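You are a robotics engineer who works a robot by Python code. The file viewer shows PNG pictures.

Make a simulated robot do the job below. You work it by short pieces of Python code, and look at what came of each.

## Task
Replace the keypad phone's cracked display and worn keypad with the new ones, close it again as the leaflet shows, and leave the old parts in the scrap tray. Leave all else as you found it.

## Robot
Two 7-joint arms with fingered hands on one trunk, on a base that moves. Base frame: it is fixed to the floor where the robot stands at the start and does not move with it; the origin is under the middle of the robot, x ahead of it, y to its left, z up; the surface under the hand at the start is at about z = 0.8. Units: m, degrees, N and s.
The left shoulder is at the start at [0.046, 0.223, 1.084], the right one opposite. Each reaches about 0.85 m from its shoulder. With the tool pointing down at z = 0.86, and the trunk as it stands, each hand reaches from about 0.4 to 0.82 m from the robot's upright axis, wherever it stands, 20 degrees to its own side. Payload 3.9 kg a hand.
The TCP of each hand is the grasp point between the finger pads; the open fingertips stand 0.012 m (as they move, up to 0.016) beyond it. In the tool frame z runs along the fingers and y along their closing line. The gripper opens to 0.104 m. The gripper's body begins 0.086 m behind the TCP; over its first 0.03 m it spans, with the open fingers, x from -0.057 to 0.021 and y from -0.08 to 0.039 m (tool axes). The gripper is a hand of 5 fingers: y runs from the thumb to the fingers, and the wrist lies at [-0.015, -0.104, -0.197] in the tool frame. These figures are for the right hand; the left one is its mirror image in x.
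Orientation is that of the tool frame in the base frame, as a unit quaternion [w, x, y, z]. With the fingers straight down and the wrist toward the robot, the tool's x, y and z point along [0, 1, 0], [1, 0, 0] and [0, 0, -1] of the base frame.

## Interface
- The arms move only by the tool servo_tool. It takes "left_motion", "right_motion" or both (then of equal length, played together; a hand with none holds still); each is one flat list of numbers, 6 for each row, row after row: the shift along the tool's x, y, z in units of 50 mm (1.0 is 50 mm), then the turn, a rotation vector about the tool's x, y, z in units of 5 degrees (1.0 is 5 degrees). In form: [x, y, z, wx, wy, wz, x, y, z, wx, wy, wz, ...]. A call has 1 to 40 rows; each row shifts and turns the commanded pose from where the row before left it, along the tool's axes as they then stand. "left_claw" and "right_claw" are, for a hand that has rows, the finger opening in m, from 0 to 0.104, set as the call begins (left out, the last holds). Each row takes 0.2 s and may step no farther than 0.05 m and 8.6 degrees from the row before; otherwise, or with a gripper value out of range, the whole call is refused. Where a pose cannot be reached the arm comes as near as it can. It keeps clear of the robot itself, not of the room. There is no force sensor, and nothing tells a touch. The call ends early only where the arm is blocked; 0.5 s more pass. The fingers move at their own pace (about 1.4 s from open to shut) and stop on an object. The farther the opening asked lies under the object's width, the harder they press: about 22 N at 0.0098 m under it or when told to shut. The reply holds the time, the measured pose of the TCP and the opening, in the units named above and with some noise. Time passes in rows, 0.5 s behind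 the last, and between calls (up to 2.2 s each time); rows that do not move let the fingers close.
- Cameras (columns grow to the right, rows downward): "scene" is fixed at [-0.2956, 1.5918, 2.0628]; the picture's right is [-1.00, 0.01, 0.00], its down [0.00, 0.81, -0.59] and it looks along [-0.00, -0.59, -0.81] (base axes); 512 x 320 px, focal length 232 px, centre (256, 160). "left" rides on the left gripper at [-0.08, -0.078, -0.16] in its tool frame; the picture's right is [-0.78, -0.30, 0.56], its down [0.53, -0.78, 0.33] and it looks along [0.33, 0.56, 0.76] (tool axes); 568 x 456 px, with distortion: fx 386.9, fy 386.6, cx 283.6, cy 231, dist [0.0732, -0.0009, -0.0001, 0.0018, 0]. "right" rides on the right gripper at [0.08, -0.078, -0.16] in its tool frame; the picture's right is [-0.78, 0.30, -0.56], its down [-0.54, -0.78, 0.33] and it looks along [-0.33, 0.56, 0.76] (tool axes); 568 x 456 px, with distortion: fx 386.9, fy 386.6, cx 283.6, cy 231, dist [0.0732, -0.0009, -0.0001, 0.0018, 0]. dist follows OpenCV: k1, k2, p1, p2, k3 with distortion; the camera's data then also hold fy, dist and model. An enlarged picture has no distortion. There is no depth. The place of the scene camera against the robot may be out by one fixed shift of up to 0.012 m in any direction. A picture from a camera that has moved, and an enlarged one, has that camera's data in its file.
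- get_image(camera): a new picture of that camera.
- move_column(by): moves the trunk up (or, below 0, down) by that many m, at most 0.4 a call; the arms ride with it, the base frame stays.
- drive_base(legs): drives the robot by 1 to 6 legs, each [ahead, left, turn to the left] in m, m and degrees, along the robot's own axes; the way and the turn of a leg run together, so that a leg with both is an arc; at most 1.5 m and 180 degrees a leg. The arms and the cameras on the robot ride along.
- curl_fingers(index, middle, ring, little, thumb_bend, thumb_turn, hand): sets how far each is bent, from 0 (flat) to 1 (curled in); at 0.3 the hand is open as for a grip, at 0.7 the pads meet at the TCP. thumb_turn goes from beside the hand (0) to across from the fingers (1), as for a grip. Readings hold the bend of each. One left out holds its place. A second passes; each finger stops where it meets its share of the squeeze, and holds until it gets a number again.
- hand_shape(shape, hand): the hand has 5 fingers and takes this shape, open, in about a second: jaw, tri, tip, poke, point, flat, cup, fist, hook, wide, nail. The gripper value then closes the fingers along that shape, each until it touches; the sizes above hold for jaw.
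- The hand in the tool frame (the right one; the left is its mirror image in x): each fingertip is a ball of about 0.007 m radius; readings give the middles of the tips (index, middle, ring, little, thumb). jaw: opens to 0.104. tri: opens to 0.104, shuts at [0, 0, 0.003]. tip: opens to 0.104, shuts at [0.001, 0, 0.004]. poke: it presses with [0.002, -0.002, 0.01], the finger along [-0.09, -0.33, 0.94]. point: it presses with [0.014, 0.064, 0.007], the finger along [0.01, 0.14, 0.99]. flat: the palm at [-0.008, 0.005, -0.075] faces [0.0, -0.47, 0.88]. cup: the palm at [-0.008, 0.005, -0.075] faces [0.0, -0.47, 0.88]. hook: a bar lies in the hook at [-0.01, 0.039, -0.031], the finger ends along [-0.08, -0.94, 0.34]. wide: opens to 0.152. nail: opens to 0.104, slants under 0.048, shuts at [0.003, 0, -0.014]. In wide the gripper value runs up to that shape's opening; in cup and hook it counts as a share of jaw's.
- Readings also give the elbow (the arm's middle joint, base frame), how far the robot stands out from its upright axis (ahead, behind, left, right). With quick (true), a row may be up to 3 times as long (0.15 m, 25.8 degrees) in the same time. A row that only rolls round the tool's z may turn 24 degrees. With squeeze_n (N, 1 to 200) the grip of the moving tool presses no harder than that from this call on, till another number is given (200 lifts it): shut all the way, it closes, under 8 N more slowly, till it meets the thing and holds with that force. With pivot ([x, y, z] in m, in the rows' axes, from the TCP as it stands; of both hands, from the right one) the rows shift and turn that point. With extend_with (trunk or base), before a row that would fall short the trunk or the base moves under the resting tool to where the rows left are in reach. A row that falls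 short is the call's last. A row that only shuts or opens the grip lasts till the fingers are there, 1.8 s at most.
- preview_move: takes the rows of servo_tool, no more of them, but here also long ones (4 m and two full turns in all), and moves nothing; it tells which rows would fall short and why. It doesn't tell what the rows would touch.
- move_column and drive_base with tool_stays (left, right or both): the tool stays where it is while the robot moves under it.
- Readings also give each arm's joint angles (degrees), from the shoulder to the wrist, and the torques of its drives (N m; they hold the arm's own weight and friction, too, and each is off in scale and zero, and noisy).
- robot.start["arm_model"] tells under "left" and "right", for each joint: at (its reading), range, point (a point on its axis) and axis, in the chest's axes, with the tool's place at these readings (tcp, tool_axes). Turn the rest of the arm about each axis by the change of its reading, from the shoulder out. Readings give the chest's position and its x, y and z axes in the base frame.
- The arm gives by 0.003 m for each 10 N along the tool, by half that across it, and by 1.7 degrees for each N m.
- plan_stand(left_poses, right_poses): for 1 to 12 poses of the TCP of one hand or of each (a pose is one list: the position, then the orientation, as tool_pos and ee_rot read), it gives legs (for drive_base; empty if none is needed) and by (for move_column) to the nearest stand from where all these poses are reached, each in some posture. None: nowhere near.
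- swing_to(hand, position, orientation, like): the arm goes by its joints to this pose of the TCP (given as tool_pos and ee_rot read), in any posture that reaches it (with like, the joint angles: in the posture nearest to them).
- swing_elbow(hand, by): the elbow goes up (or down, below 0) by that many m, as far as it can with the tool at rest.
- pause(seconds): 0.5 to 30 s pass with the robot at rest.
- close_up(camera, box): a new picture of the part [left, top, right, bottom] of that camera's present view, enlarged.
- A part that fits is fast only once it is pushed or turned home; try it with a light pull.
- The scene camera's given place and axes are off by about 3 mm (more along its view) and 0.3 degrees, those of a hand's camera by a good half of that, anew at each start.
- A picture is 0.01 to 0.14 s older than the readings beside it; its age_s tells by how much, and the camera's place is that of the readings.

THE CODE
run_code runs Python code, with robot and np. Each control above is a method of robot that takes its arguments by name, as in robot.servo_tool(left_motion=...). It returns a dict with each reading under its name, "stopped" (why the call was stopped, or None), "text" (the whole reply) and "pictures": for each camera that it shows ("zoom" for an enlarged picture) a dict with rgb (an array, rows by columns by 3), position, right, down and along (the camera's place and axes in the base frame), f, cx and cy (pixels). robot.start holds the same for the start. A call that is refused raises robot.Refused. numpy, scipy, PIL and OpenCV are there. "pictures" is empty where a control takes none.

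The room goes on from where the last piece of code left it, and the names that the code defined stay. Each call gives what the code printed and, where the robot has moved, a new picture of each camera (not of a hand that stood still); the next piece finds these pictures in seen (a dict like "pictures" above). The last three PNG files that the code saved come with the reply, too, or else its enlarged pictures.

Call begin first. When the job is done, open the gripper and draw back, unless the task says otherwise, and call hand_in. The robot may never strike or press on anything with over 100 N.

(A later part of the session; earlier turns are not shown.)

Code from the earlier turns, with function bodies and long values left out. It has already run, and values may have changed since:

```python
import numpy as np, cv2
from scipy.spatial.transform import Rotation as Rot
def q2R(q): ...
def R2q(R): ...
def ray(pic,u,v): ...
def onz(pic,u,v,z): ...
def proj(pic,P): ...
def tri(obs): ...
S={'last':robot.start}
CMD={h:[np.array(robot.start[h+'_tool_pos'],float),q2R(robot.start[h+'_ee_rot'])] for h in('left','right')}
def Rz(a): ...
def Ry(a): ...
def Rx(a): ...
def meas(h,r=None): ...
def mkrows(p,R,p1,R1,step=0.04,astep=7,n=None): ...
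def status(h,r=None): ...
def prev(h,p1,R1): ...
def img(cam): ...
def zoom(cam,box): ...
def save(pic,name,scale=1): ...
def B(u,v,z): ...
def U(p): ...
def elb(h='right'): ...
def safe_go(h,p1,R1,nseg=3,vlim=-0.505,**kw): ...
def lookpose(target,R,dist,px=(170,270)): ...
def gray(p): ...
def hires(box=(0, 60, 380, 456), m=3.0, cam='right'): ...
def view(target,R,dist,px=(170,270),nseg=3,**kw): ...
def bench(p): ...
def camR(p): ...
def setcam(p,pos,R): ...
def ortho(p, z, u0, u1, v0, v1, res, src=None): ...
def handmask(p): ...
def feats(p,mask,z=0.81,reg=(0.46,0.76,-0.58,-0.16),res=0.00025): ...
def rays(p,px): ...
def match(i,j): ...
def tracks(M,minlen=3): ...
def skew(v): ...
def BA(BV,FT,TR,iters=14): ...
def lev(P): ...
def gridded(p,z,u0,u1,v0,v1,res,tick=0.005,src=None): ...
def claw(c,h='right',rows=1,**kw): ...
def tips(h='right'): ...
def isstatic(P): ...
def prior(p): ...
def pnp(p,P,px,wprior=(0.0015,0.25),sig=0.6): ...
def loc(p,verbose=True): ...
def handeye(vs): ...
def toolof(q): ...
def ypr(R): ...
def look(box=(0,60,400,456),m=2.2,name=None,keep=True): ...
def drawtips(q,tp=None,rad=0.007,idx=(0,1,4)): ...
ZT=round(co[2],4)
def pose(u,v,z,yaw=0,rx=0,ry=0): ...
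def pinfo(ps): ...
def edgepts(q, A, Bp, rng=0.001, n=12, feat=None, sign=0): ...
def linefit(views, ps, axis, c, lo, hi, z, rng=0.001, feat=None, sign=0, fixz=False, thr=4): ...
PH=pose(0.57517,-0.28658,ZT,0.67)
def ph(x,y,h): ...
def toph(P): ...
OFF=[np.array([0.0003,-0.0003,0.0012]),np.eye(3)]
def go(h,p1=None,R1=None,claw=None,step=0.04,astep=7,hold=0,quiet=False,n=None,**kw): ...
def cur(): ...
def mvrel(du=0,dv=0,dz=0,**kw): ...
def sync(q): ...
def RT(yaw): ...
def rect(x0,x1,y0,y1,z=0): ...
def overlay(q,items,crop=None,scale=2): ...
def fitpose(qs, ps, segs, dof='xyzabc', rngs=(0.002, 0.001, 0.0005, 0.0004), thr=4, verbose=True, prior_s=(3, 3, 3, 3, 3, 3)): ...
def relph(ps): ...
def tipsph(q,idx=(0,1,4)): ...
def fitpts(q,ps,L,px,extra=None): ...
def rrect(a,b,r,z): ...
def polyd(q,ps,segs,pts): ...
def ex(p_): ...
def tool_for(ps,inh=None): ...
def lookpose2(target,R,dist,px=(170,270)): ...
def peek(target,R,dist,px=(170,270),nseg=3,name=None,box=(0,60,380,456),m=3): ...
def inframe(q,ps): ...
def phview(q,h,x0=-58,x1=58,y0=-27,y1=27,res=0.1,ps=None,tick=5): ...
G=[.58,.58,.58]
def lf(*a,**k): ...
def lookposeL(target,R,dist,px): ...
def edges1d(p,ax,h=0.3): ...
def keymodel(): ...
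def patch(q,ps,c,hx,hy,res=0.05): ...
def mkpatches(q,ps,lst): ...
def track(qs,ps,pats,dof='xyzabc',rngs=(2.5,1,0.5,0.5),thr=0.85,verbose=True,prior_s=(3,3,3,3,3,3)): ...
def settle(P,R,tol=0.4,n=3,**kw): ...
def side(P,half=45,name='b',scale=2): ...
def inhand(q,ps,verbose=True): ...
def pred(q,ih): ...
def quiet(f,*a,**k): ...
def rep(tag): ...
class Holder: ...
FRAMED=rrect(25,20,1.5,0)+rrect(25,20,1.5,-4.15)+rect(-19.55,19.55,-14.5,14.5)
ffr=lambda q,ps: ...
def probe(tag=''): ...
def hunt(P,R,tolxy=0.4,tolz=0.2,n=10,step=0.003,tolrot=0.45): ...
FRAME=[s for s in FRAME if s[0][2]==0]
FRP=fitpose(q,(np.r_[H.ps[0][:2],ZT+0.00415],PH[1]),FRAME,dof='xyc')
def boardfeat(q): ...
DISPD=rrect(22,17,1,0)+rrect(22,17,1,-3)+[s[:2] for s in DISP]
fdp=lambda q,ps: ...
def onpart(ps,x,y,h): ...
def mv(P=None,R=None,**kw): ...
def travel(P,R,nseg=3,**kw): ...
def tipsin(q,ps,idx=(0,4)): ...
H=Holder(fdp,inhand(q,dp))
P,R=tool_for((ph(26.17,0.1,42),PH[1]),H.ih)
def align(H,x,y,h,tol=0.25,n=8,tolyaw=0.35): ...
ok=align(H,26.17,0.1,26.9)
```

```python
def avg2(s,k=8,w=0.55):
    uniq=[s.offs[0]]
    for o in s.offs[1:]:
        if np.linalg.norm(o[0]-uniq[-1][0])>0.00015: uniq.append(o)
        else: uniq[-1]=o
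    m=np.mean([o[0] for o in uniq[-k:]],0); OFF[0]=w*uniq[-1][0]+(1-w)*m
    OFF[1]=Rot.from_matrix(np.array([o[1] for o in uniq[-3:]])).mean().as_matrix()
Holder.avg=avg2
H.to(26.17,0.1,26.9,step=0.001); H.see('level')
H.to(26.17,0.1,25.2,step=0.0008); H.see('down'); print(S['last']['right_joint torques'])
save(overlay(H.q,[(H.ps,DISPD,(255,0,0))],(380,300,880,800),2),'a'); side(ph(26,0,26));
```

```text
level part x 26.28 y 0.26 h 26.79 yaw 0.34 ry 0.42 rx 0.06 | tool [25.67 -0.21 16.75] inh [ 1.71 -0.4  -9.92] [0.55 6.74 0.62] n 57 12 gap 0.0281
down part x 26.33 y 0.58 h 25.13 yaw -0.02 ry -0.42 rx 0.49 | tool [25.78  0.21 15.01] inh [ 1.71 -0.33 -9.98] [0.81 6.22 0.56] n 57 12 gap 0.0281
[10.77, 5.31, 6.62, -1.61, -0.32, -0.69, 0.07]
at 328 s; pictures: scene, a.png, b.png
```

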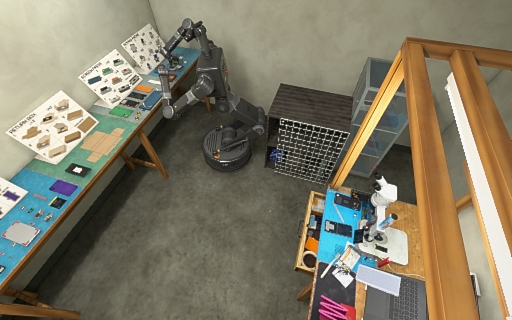

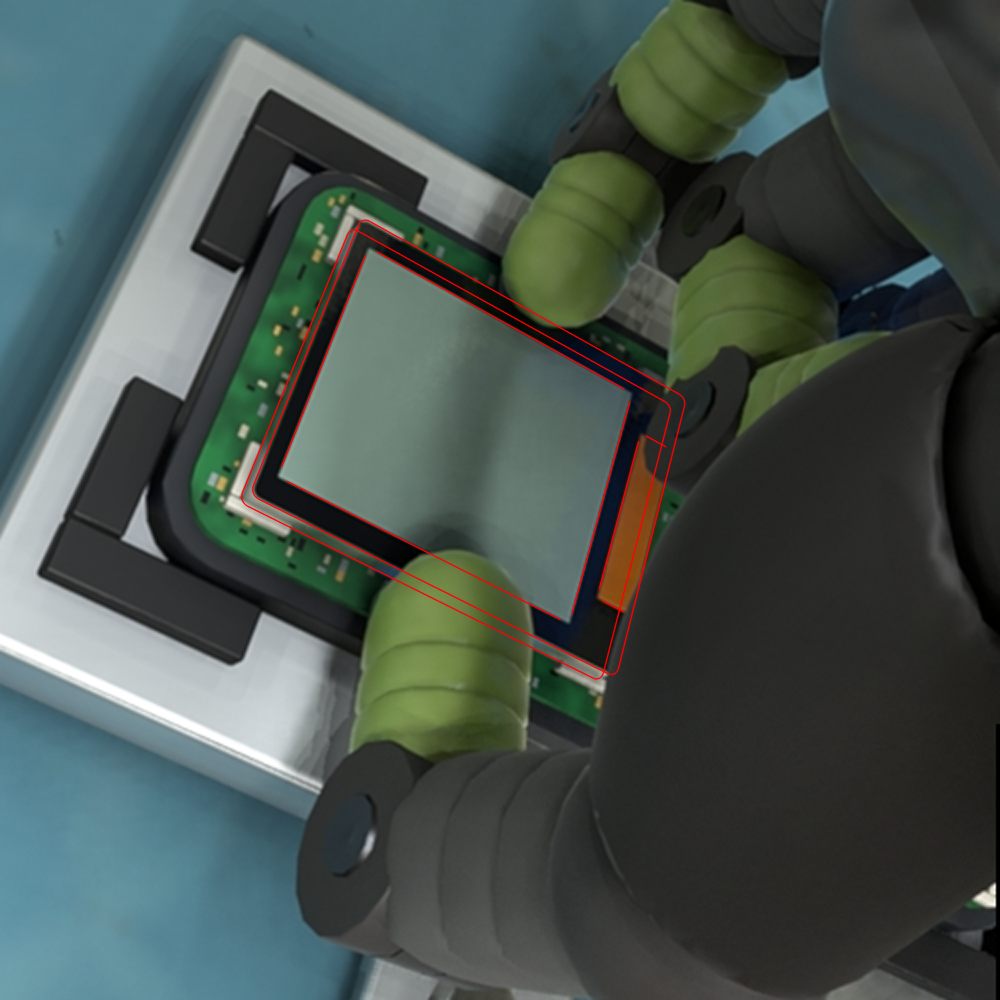

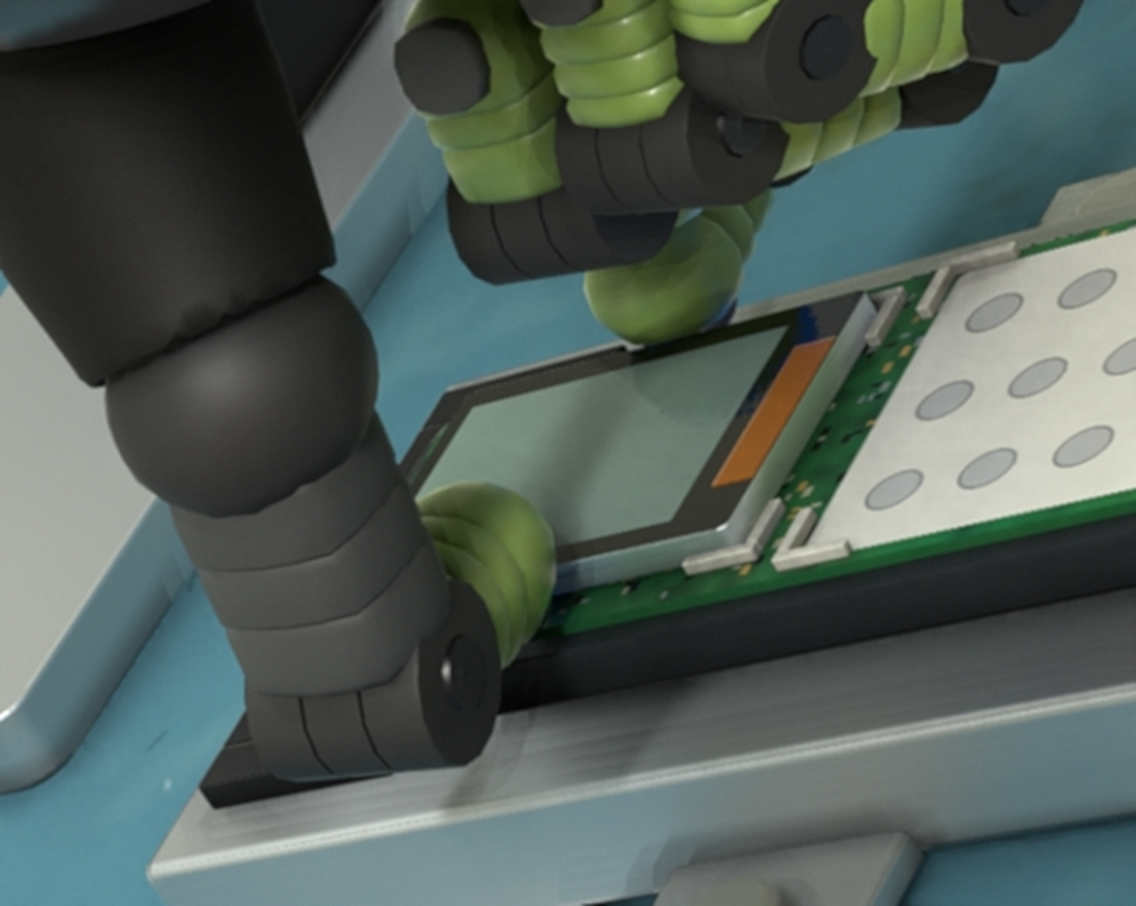

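```python
mvrel(0,-0.35,-0.55,hold=1); H.see('floor')
claw(0.037,rows=3); q=look(); dp=fdp(q,H.ps); relph(dp)
mvrel(dz=25,step=0.005,hold=1); q=look(); sync(q); dp=fdp(q,dp); relph(dp)
save(overlay(q,[],(300,330,800,830),2),'a'); side(ph(26,0,26));
```

```text
floor part x 26.27 y 0.50 h 25.20 yaw 0.05 ry -0.59 rx 0.52 | tool [25.71  0.13 15.03] inh [  1.72  -0.33 -10.04] [0.83 5.95 0.56] n 62 12 gap 0.0281
loc: 56/68 inliers, med 0.50 px, corr [ 0.34 -1.49  0.7  -0.11 -0.02 -0.01]
tool by vision [ 600.81 -286.15  815.73] [-89.89   6.49  -0.26] | read [ 601.4 -286.5  815.8] [-89.86   6.54  -0.2 ] | cmd [ 601.1 -286.5  814.1] [-89.67   6.68  -0.29]
fit u 601.46 v -285.82 h 24.89 yaw 0.40 ry -0.13 rx -0.03 | n 108 in 108 med 0.05 sd [0.06 0.08 0.17 0.15 0.17 0.08]
   in phone frame: x 26.29 y 0.45 h 24.89 yaw -0.27 ry -0.13 rx -0.03
loc: 70/88 inliers, med 0.44 px, corr [ 0.84 -0.64  0.07  0.03 -0.11 -0.06]
tool by vision [ 601.4  -286.81  841.02] [-89.89   6.56  -0.26] | read [ 601.9 -287.5  841.5] [-89.86   6.66  -0.18] | cmd [ 601.1 -286.5  839.1] [-89.67   6.68  -0.29]
fit u 601.50 v -285.82 h 24.87 yaw 0.46 ry -0.31 rx -0.03 | n 98 in 98 med 0.06 sd [0.08 0.11 0.27 0.21 0.22 0.08]
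   in phone frame: x 26.34 y 0.45 h 24.87 yaw -0.21 ry -0.31 rx -0.03
at 332 s; pictures: scene, right, a.png, b.png
```

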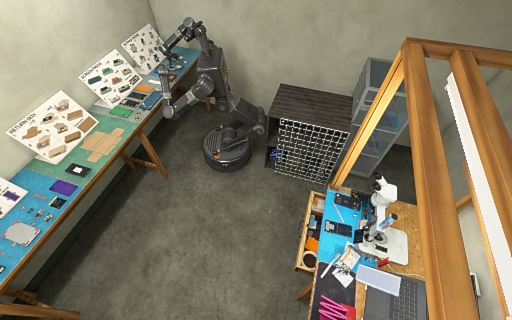

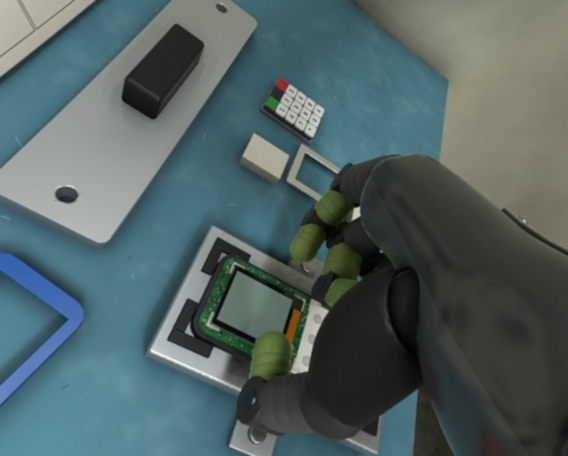

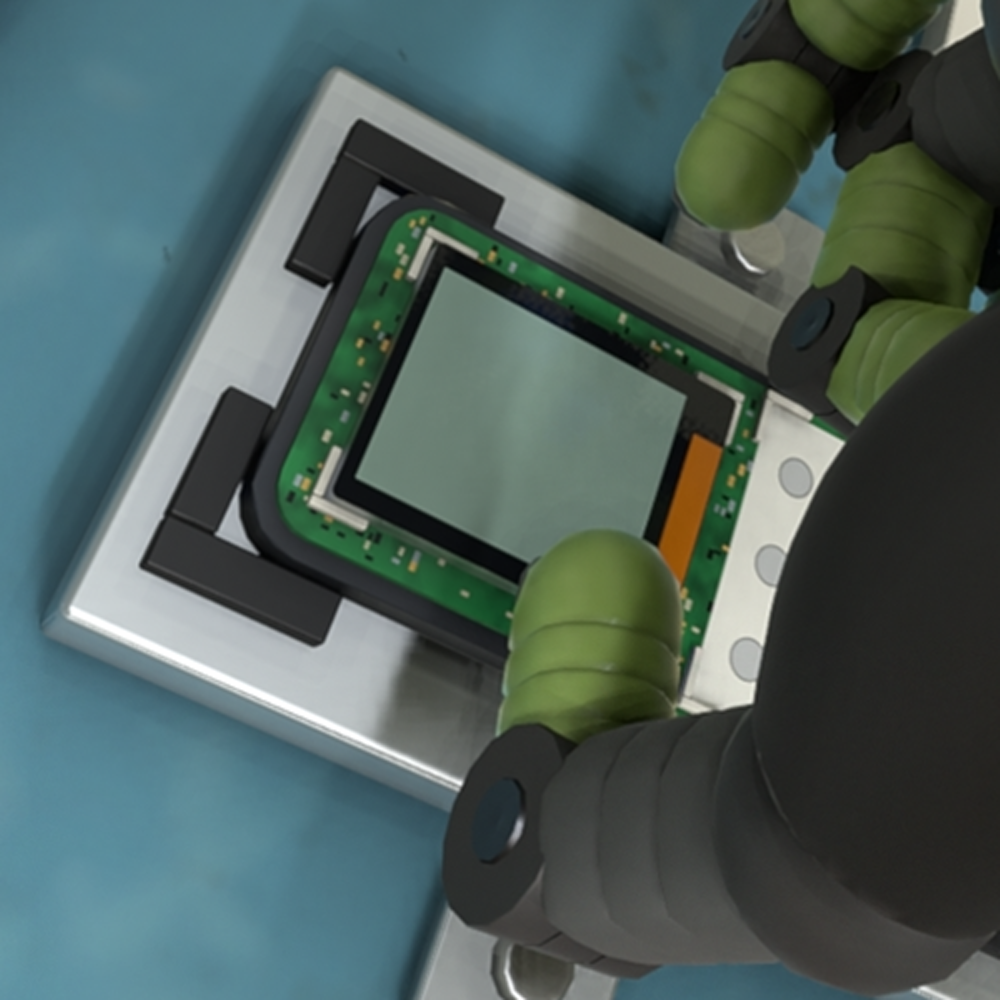

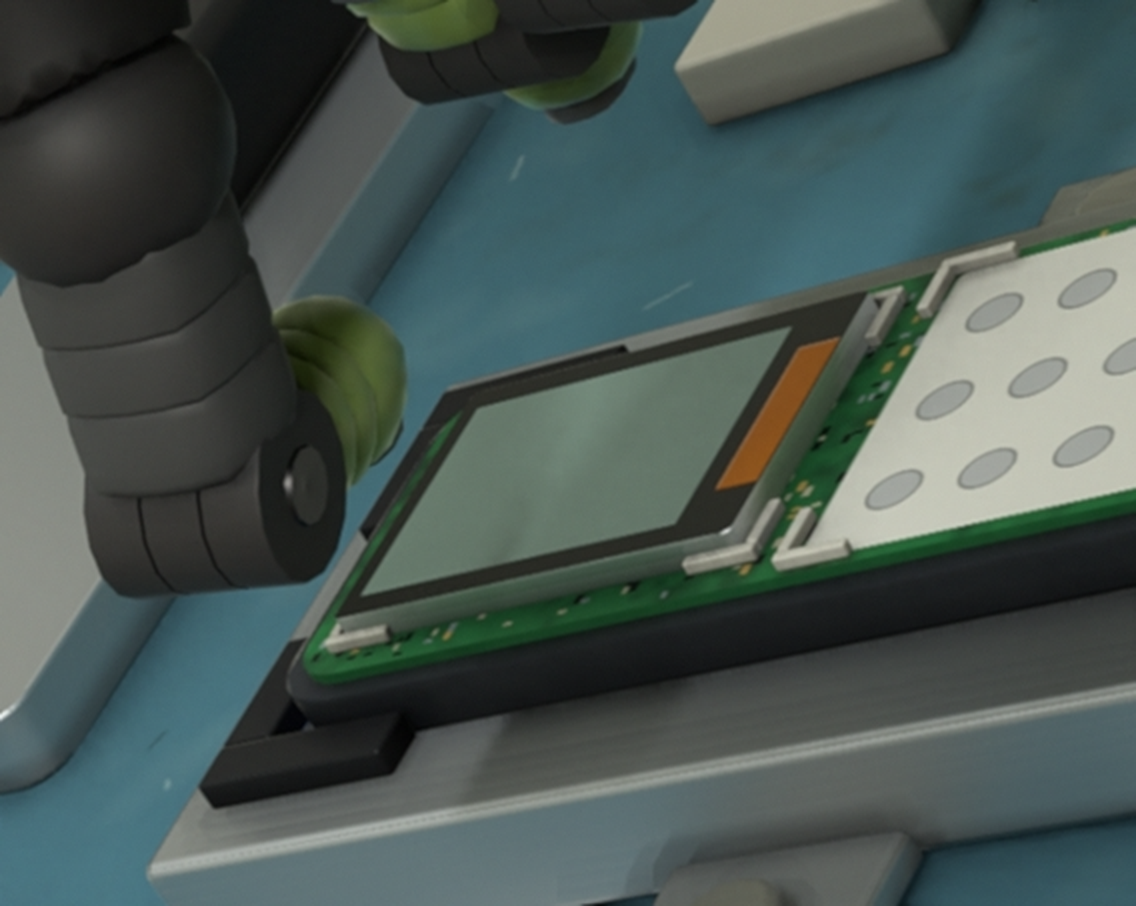

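```python
travel(onpart(FRP,-1.6,0,40),RT(-90+0.65),3); claw(0.045,rows=3)
q=settle(onpart(FRP,-1.6,0,6),RT(-90+0.65),n=1,step=0.01)
fr=fitpose(q,FRP,FRAME,dof='xyc',rngs=(0.001,0.0005)); print(tipsin(q,fr))
q=hunt(onpart(fr,-1.6,0,-3.5),RT(-90+0.65),tolxy=0.7,tolz=0.8); print(tipsin(q,fr),S['last']['right_joint torques'])
mv(onpart(fr,-1.6,0,-8.2),hold=1,step=0.002); q=look(); print(tipsin(q,fr),S['last']['right_joint torques'],(toolof(q)[0][2]-ZT)*1000)
save(overlay(q,[(fr,FRAMED,(255,0,0))],scale=1.2),'a'); side(fr[0]);
```

```text
elbow [ 0.319 -0.439  1.164] joints [-42.8, 113.7, 27.4, 92.7, 74.6, -87.2, 130.2]
loc: 30/42 inliers, med 0.60 px, corr [-0.06 -0.14  1.68 -0.1   0.01  0.  ]
tool by vision [ 582.9  -410.79  805.44] [-8.924e+01  3.200e-01  1.000e-02] | read [ 584.2 -410.5  805.1] [-8.935e+01  3.400e-01  6.000e-02] | cmd [ 583.9 -410.2  805. ] [-8.913e+01  1.200e-01 -5.000e-02]
fit u 585.78 v -410.55 h 4.15 yaw 0.70 ry 0.00 rx 0.00 | n 116 in 116 med 0.18 sd [0.01 0.02 0.06]
[[-2.7, -30.1, 13.5], [-2.4, 29.4, 15.3]]
  try 0 [0.25 0.01 0.67] [-0.04  0.13  0.05] 27
[[-1.1, -29.9, 6.1], [-0.7, 29.6, 7.9]] [9.01, 7.79, 7.34, -1.91, -0.43, -0.62, 0.12]
loc: 24/34 inliers, med 0.60 px, corr [-0.7  -0.9   0.49 -0.06 -0.04  0.04]
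tool by vision [ 583.81 -410.24  793.28] [-89.23  -0.15  -0.2 ] | read [ 584.4 -409.6  793.3] [-8.935e+01  2.000e-02 -1.100e-01] | cmd [ 585.  -410.   791.6] [-8.924e+01 -2.100e-01 -6.000e-02]
[[-1.7, -29.5, 1.4], [-1.4, 30.0, 3.0]] [8.89, 6.29, 6.16, -1.34, -0.18, -0.76, 0.03] -7.62165364492895
at 339 s; pictures: scene, right, a.png, b.png
```

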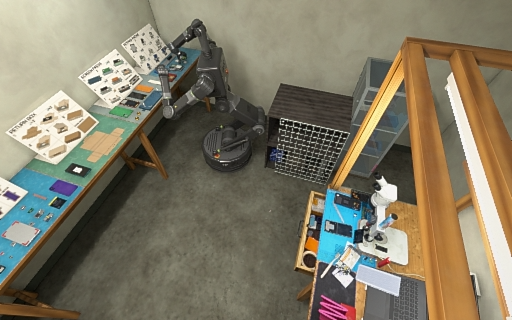

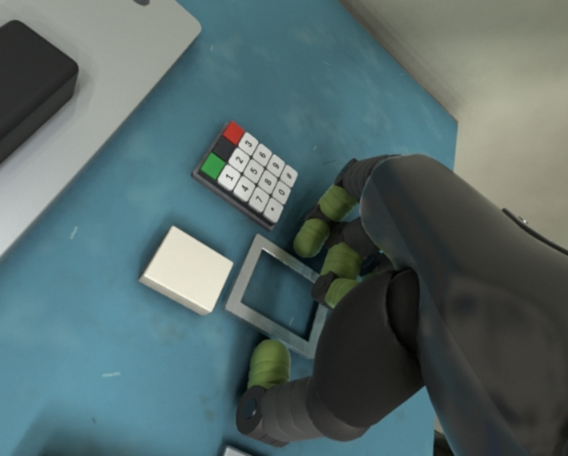

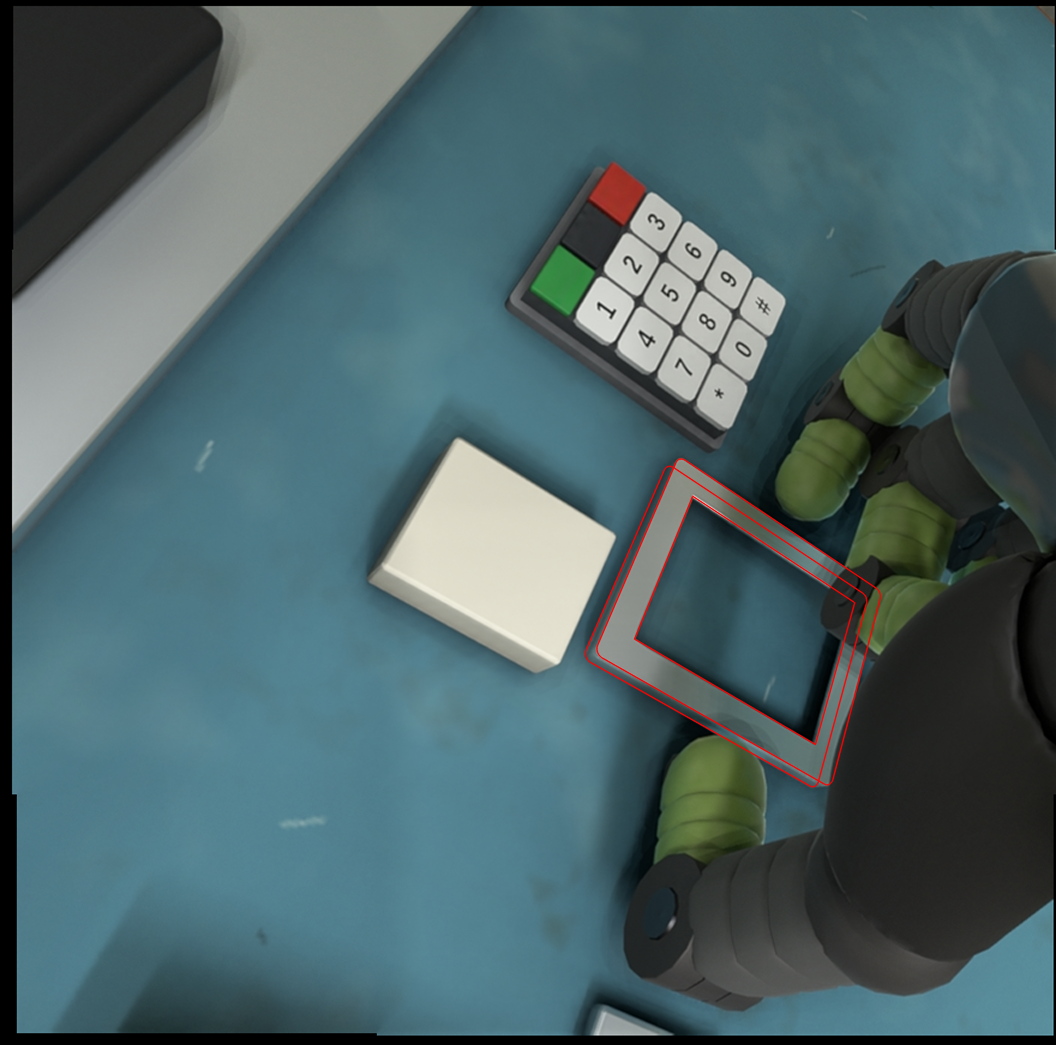

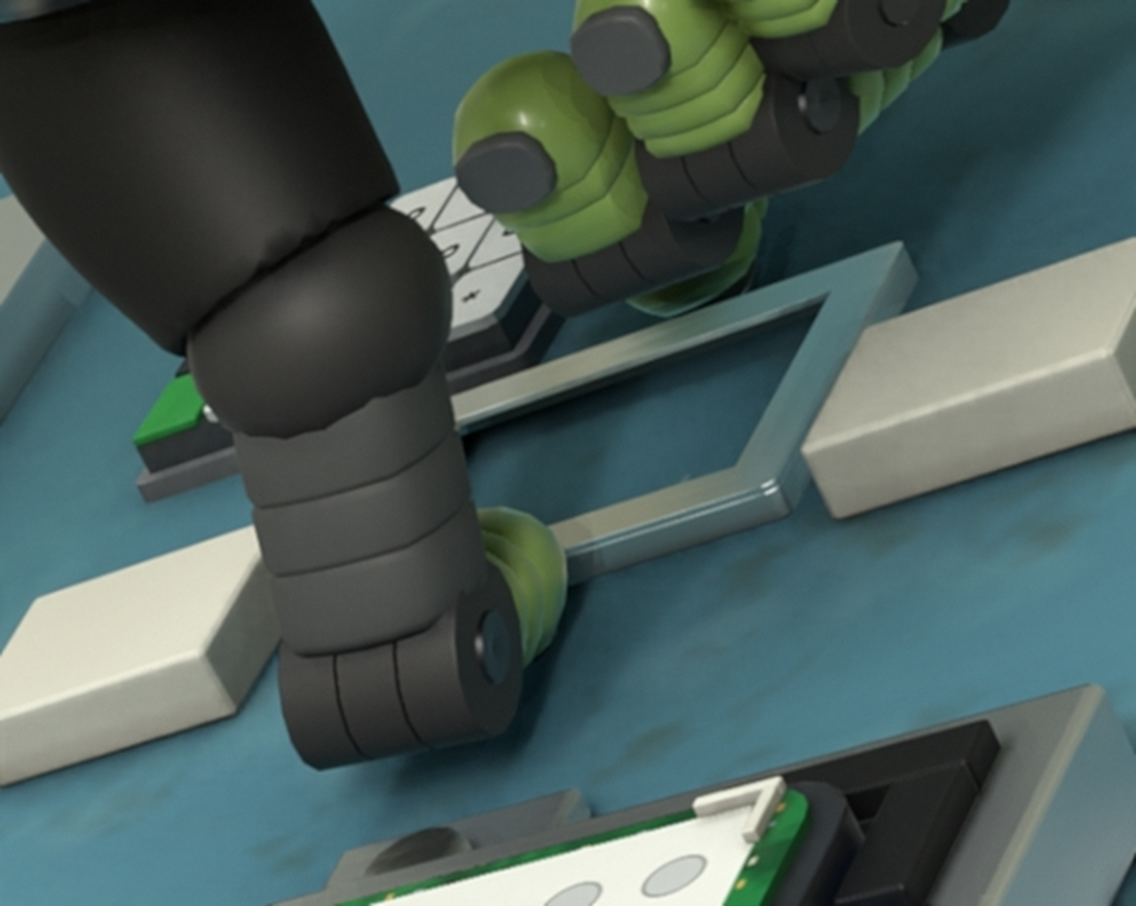

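```python
r=claw(0.0,rows=1,squeeze_n=5); print(r['right_finger_gap'],r['right_joint torques'])
q=look(); fp=ffr(q,fr); print(tipsin(q,fp)); H=Holder(ffr,inhand(q,fp))
mvrel(dz=9,step=0.0035,hold=1); H.see(); print(pinfo(H.ps),tipsin(H.q,H.ps))
save(overlay(H.q,[(H.ps,FRAMED,(255,0,0))],(380,300,880,800),2),'a'); side(fr[0]);
```

```text
0.0371 [8.3, 7.31, 7.08, -1.28, -0.06, -0.18, 0.02]
loc: 28/36 inliers, med 0.67 px, corr [ 0.14  0.12  0.58 -0.02  0.01 -0.11]
tool by vision [ 583.5  -411.22  793.96] [-89.32  -0.2   -0.21] | read [ 583.5 -410.5  795. ] [-89.46  -0.09  -0.13] | cmd [ 585.  -410.   791.6] [-8.924e+01 -2.100e-01 -6.000e-02]
fit u 585.71 v -411.37 h 3.65 yaw 0.86 ry 0.53 rx -0.30 | n 97 in 96 med 0.11 sd [0.09 0.11 0.21 0.2  0.13 0.07]
[[0.2, -23.8, 2.7], [-1.0, 25.8, 4.7]]
   in hand [  2.17   0.21 -10.6 ] [-0.1   0.33  0.18] gap 0.0371
 part x 5.19 y -126.93 h 3.65 yaw 4.77 ry 0.13 rx -7.26 | tool [   7.84 -123.34    1.03] inh [-2.67  3.59 -2.61] [-7.2  -0.45  4.64] n 22 12 gap 0.034
u 581.85 v -413.44 h 3.65 yaw 5.44 ry 0.13 rx -7.26 [[3.3, -22.3, 8.6], [6.7, 27.2, 16.3]]
at 340 s; pictures: scene, right, a.png, b.png
```

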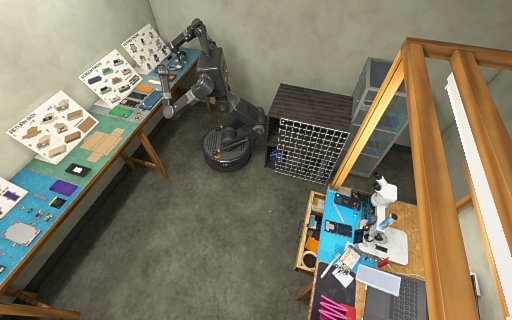

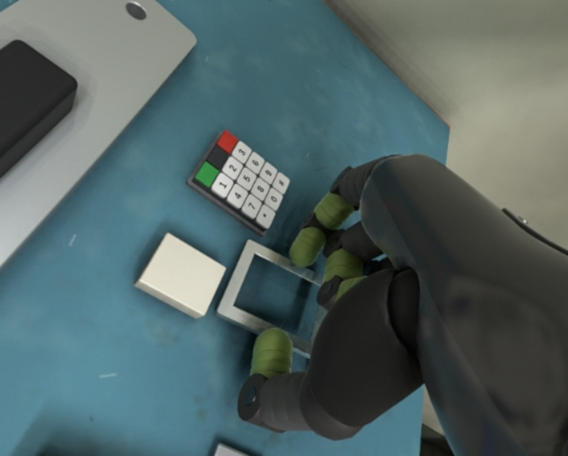

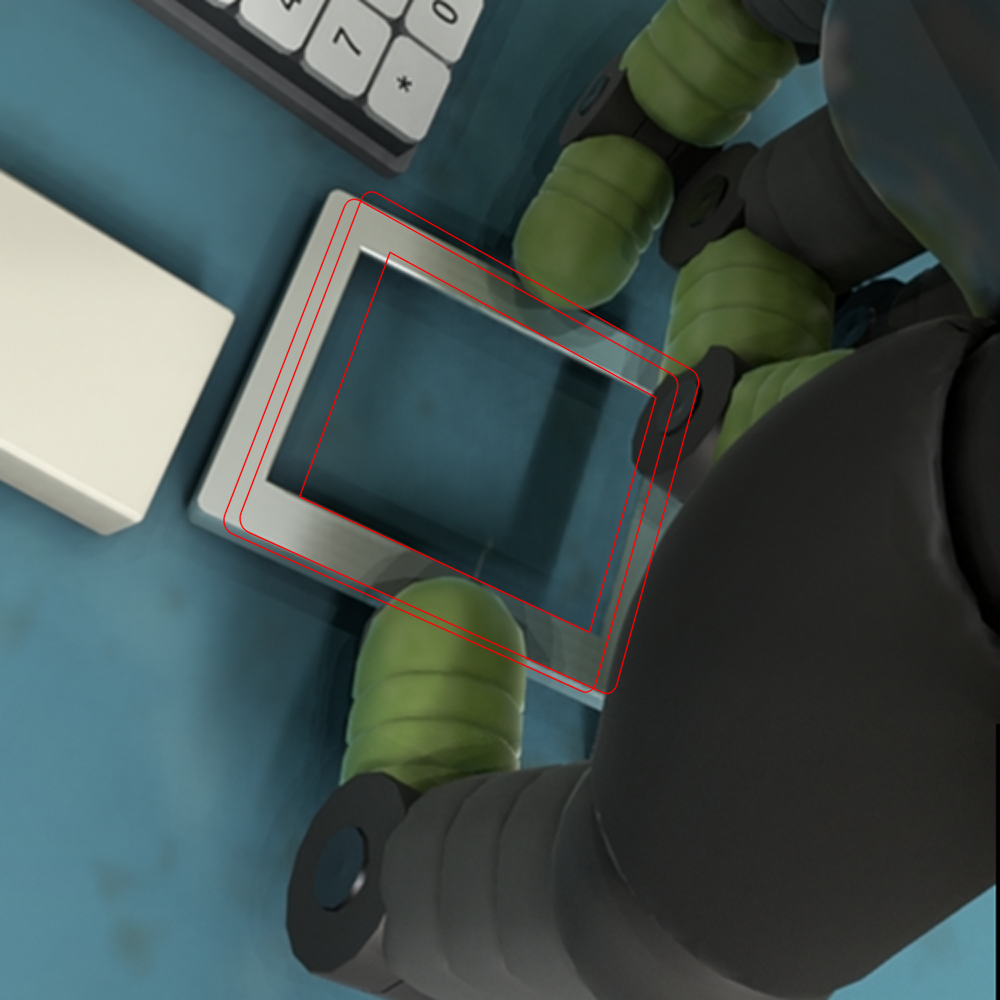

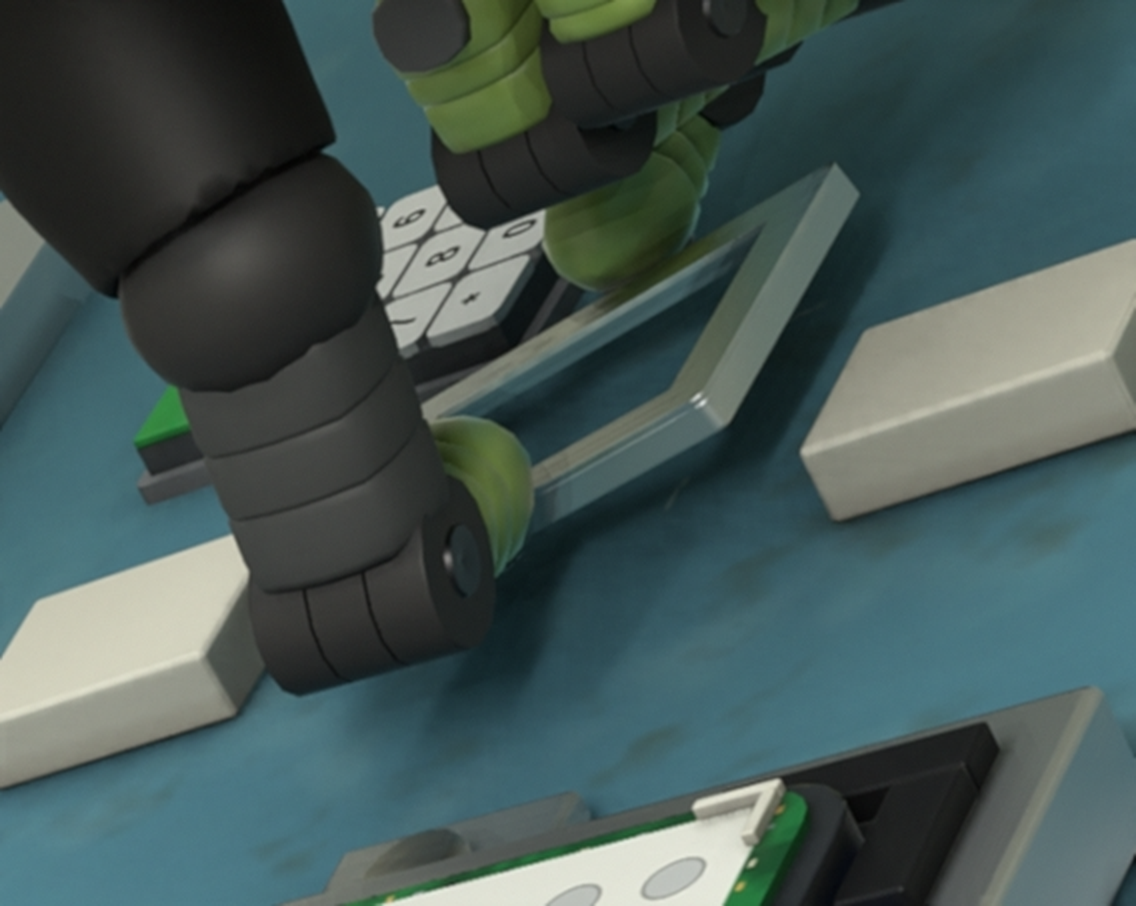

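```python
g=pose(0.586,-0.411,ZT+0.011,0.7,0,10)
g=fitpts(H.q,g,[(19.55,14.5,0),(19.55,-14.5,0),(-19.55,14.5,0)],[(514,540),(560,424),(680,619)]); print(pinfo(g))
fp=ffr(H.q,g); H.ih=inhand(H.q,fp); print(tipsin(H.q,fp))
S['last']=robot.pause(seconds=1.5); H.see()
save(overlay(H.q,[(H.ps,FRAMED,(255,0,0))],(380,300,880,800),2),'a')
```

```text
[-0.  0.  0. -0. -0. -0.]
u 586.76 v -409.76 h 10.02 yaw 1.27 ry 10.16 rx 2.10
fit u 587.97 v -408.43 h 13.01 yaw 0.68 ry 12.59 rx 2.73 | n 95 in 95 med 0.08 sd [0.1  0.14 0.28 0.23 0.17 0.08]
   in hand [  3.48  -1.33 -12.01] [ 2.8  12.31 -0.38] gap 0.034
[[-1.5, -25.5, 2.9], [-2.6, 24.7, 1.7]]
 part x 12.63 y -120.89 h 13.07 yaw 3.98 ry 11.91 rx -5.95 | tool [   7.83 -123.33    0.92] inh [  4.75  -2.42 -12.17] [-6.24 11.46  4.52] n 27 12 gap 0.0114
at 342 s; pictures: scene, right, a.png
```

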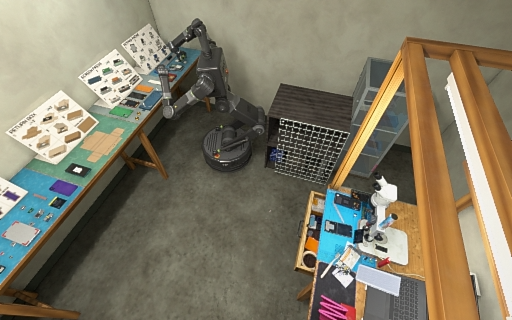

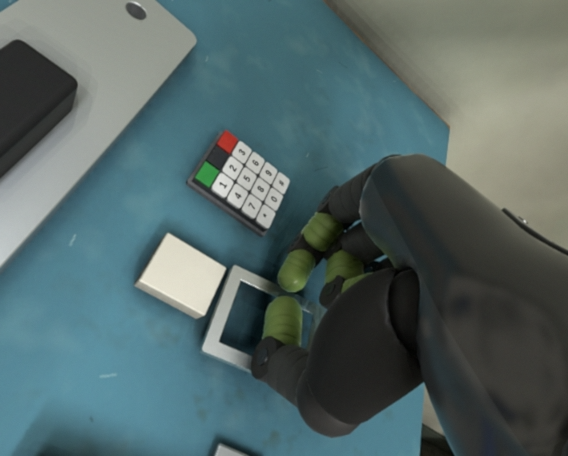

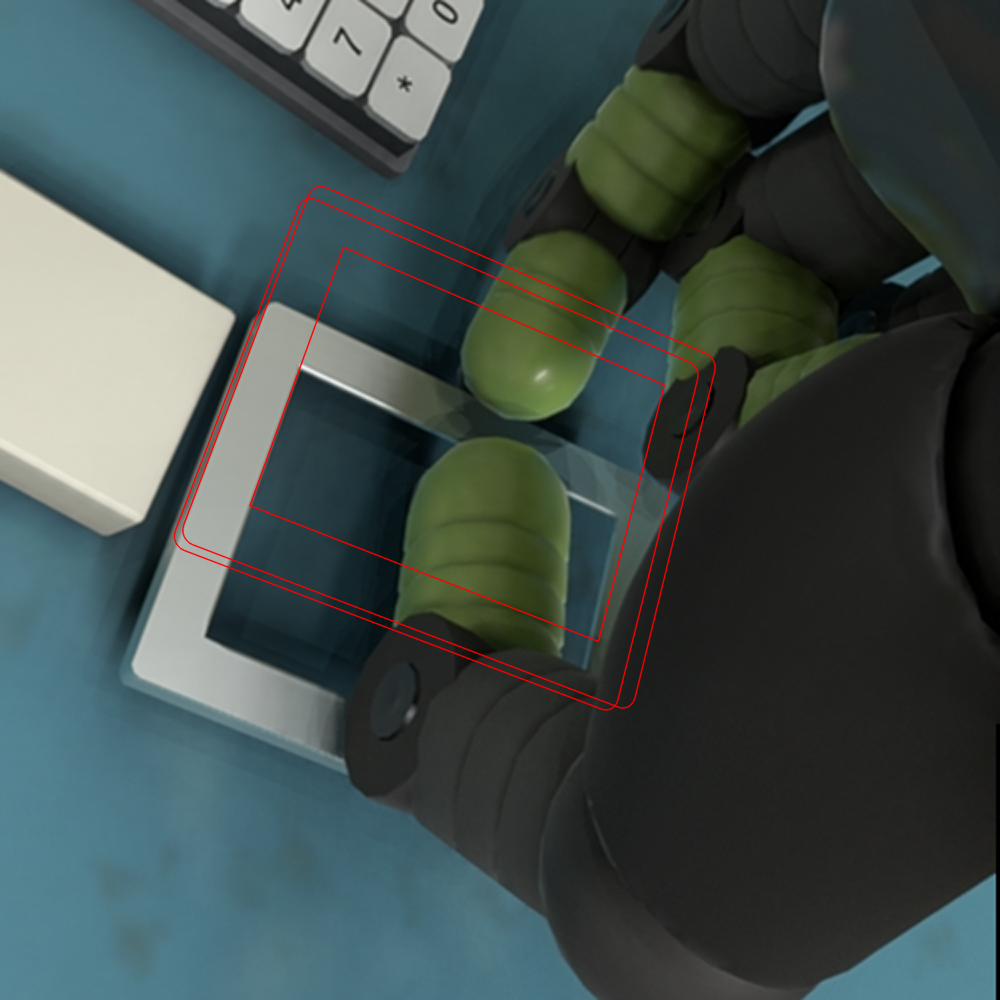

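```python
mvrel(dz=25,step=0.008); claw(0.045,rows=3); mvrel(dv=12,dz=5,hold=1)
q0=H.q; a_=onz(q0,380+205/2,300+636/2,ZT+0.00415); b_=onz(q0,380+300/2,300+366/2,ZT+0.00415); print(a_,b_,np.linalg.norm(a_-b_))
yaw=np.degrees(np.arctan2(*(a_-b_)[1::-1]))-90; c_=(a_+b_)/2-Rz(yaw)@[0.01955,0,0]
q=look(); sync(q); fr=fitpose(q,(c_,Rz(yaw)),FRAME,dof='xyc',rngs=(0.002,0.001,0.0005)); fitpose(q,fr,FRAME)
save(overlay(q,[(fr,FRAMED,(255,0,0))],scale=1.2),'a'); side(fr[0]);
```

```text
[ 0.60431953 -0.37912787  0.80505   ] [ 0.60645648 -0.40877762  0.80505   ] 0.02972666469232977
loc: 36/51 inliers, med 0.47 px, corr [ 1.    0.08 -0.46 -0.03 -0.06 -0.09]
tool by vision [ 584.54 -398.55  830.58] [-89.26  -0.23  -0.15] | read [ 585.1 -398.7  831.3] [-89.35  -0.09  -0.13] | cmd [ 585.  -398.   830.6] [-8.924e+01 -2.100e-01 -6.000e-02]
fit u 584.92 v -395.37 h 4.15 yaw 0.29 ry 0.00 rx 0.00 | n 9 in 7 med 0.88 sd [0.13 5.   0.47]
fit u 584.23 v -395.77 h 3.12 yaw 9.83 ry -2.80 rx -12.92 | n 23 in 22 med 0.08 sd [2.06 5.03 4.79 2.38 2.51 1.3 ]
at 346 s; pictures: scene, right, a.png, b.png
```

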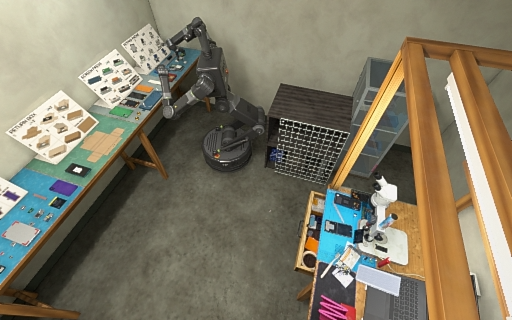

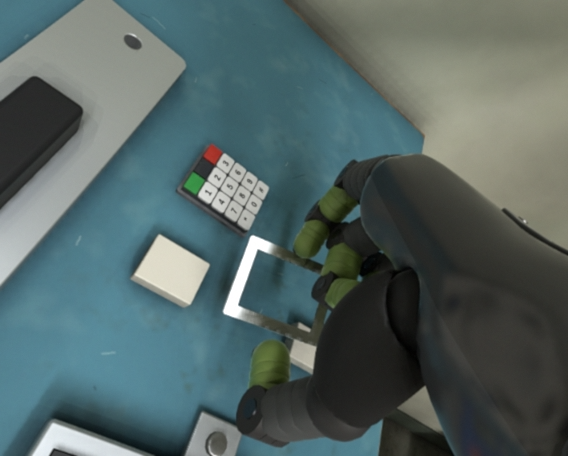

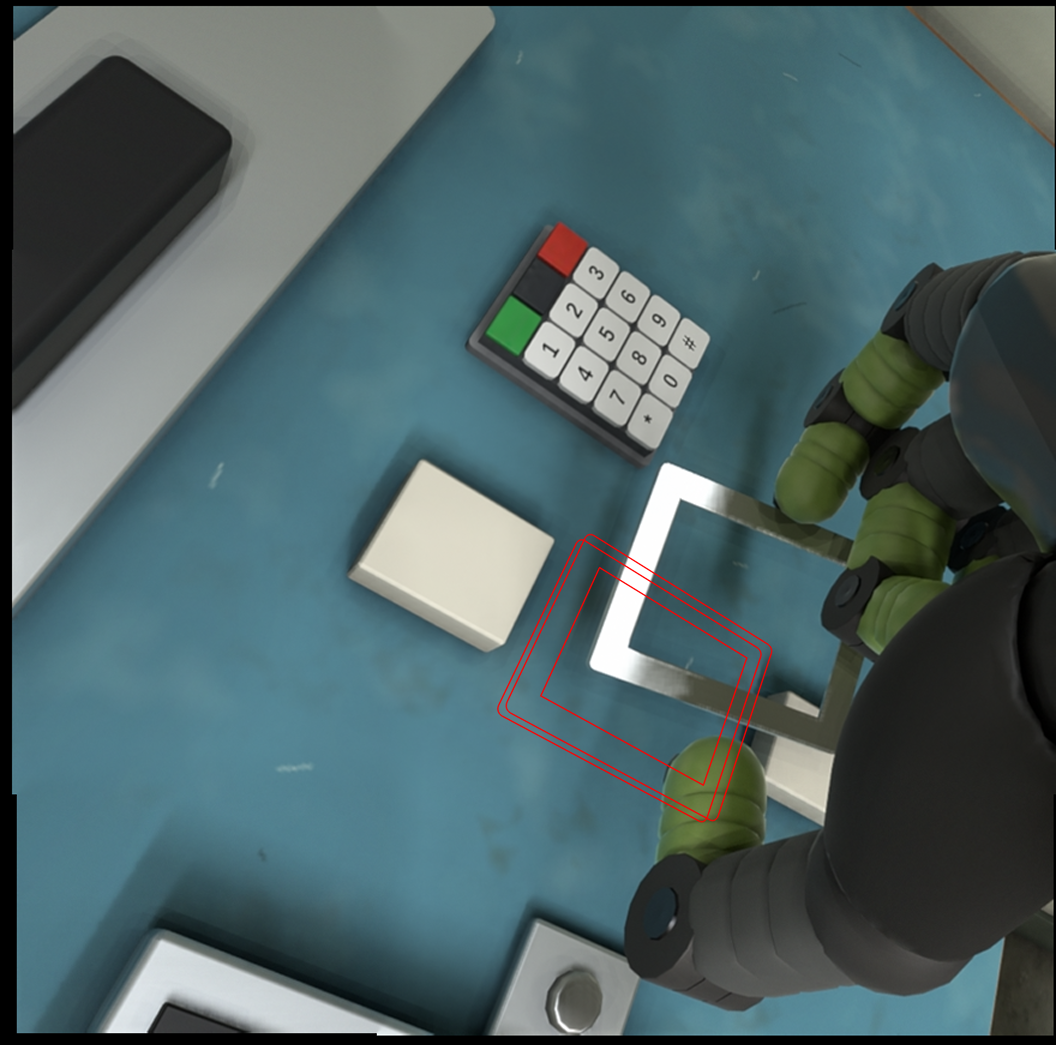

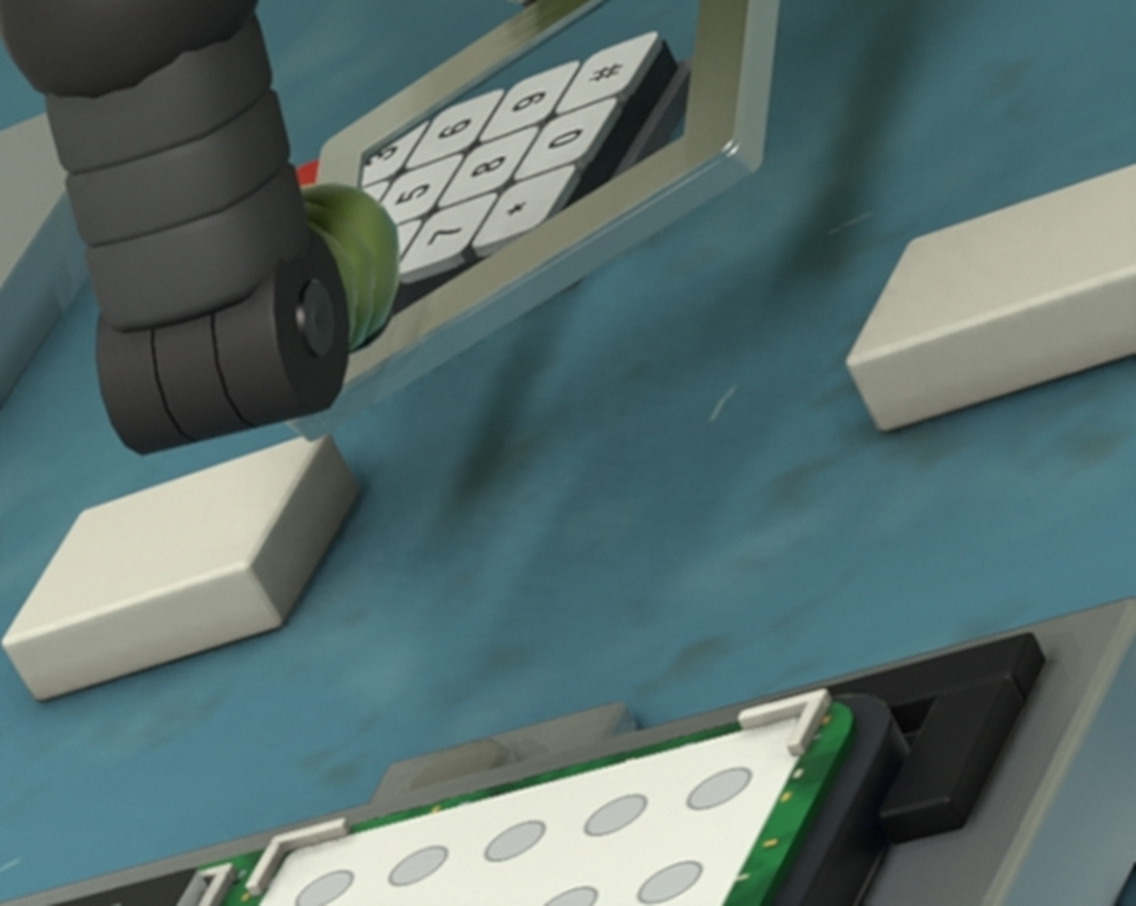

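```python
q2=hires((200,210,380,390),5.0); q2=setcam(q2,q['position'],camR(q)); save(q2,'a')
g=pose(0.586,-0.405,ZT+0.03,5,-15,10)
g=fitpts(q,g,[(19.55,14.5,0),(19.55,-14.5,0),(-19.55,14.5,0)],np.array([(628,648),(681,499),(819,717)])/1.2); print(pinfo(g))
FR2=[((16,-20.05,0),(23,-20.05,0),G),((25,-17,0),(25,17,0),G),((19.55,-13,0),(19.55,13,0),G),((-18,14.5,0),(18,14.5,0),G),((5,20.05,0),(23,20.05,0),G),((-19.55,5,0),(-19.55,13,0),G),((-10,-14.5,0),(18,-14.5,0),G)]
fp=fitpose(q2,g,FR2,rngs=(0.001,0.0005,0.0003),prior_s=(8,)*6); print(tipsin(q,fp))
side(fp[0]+[0,-0.01,0.01],half=35)
save(overlay(q2,[(fp,FRAMED,(255,0,0))],scale=1),'c')
```

```text
[ 0. -0. -0.  0. -0.  0.]
u 583.27 v -405.05 h 32.78 yaw 6.76 ry 10.96 rx -15.10
fit u 583.52 v -404.90 h 33.01 yaw 6.60 ry 12.22 rx -18.50 | n 124 in 102 med 0.56 sd [0.1  0.11 0.22 0.82 0.43 0.23]
[[-2.3, -24.5, 2.5], [2.9, 30.2, 22.7]]
at 346 s; pictures: a.png, b.png, c.png
```

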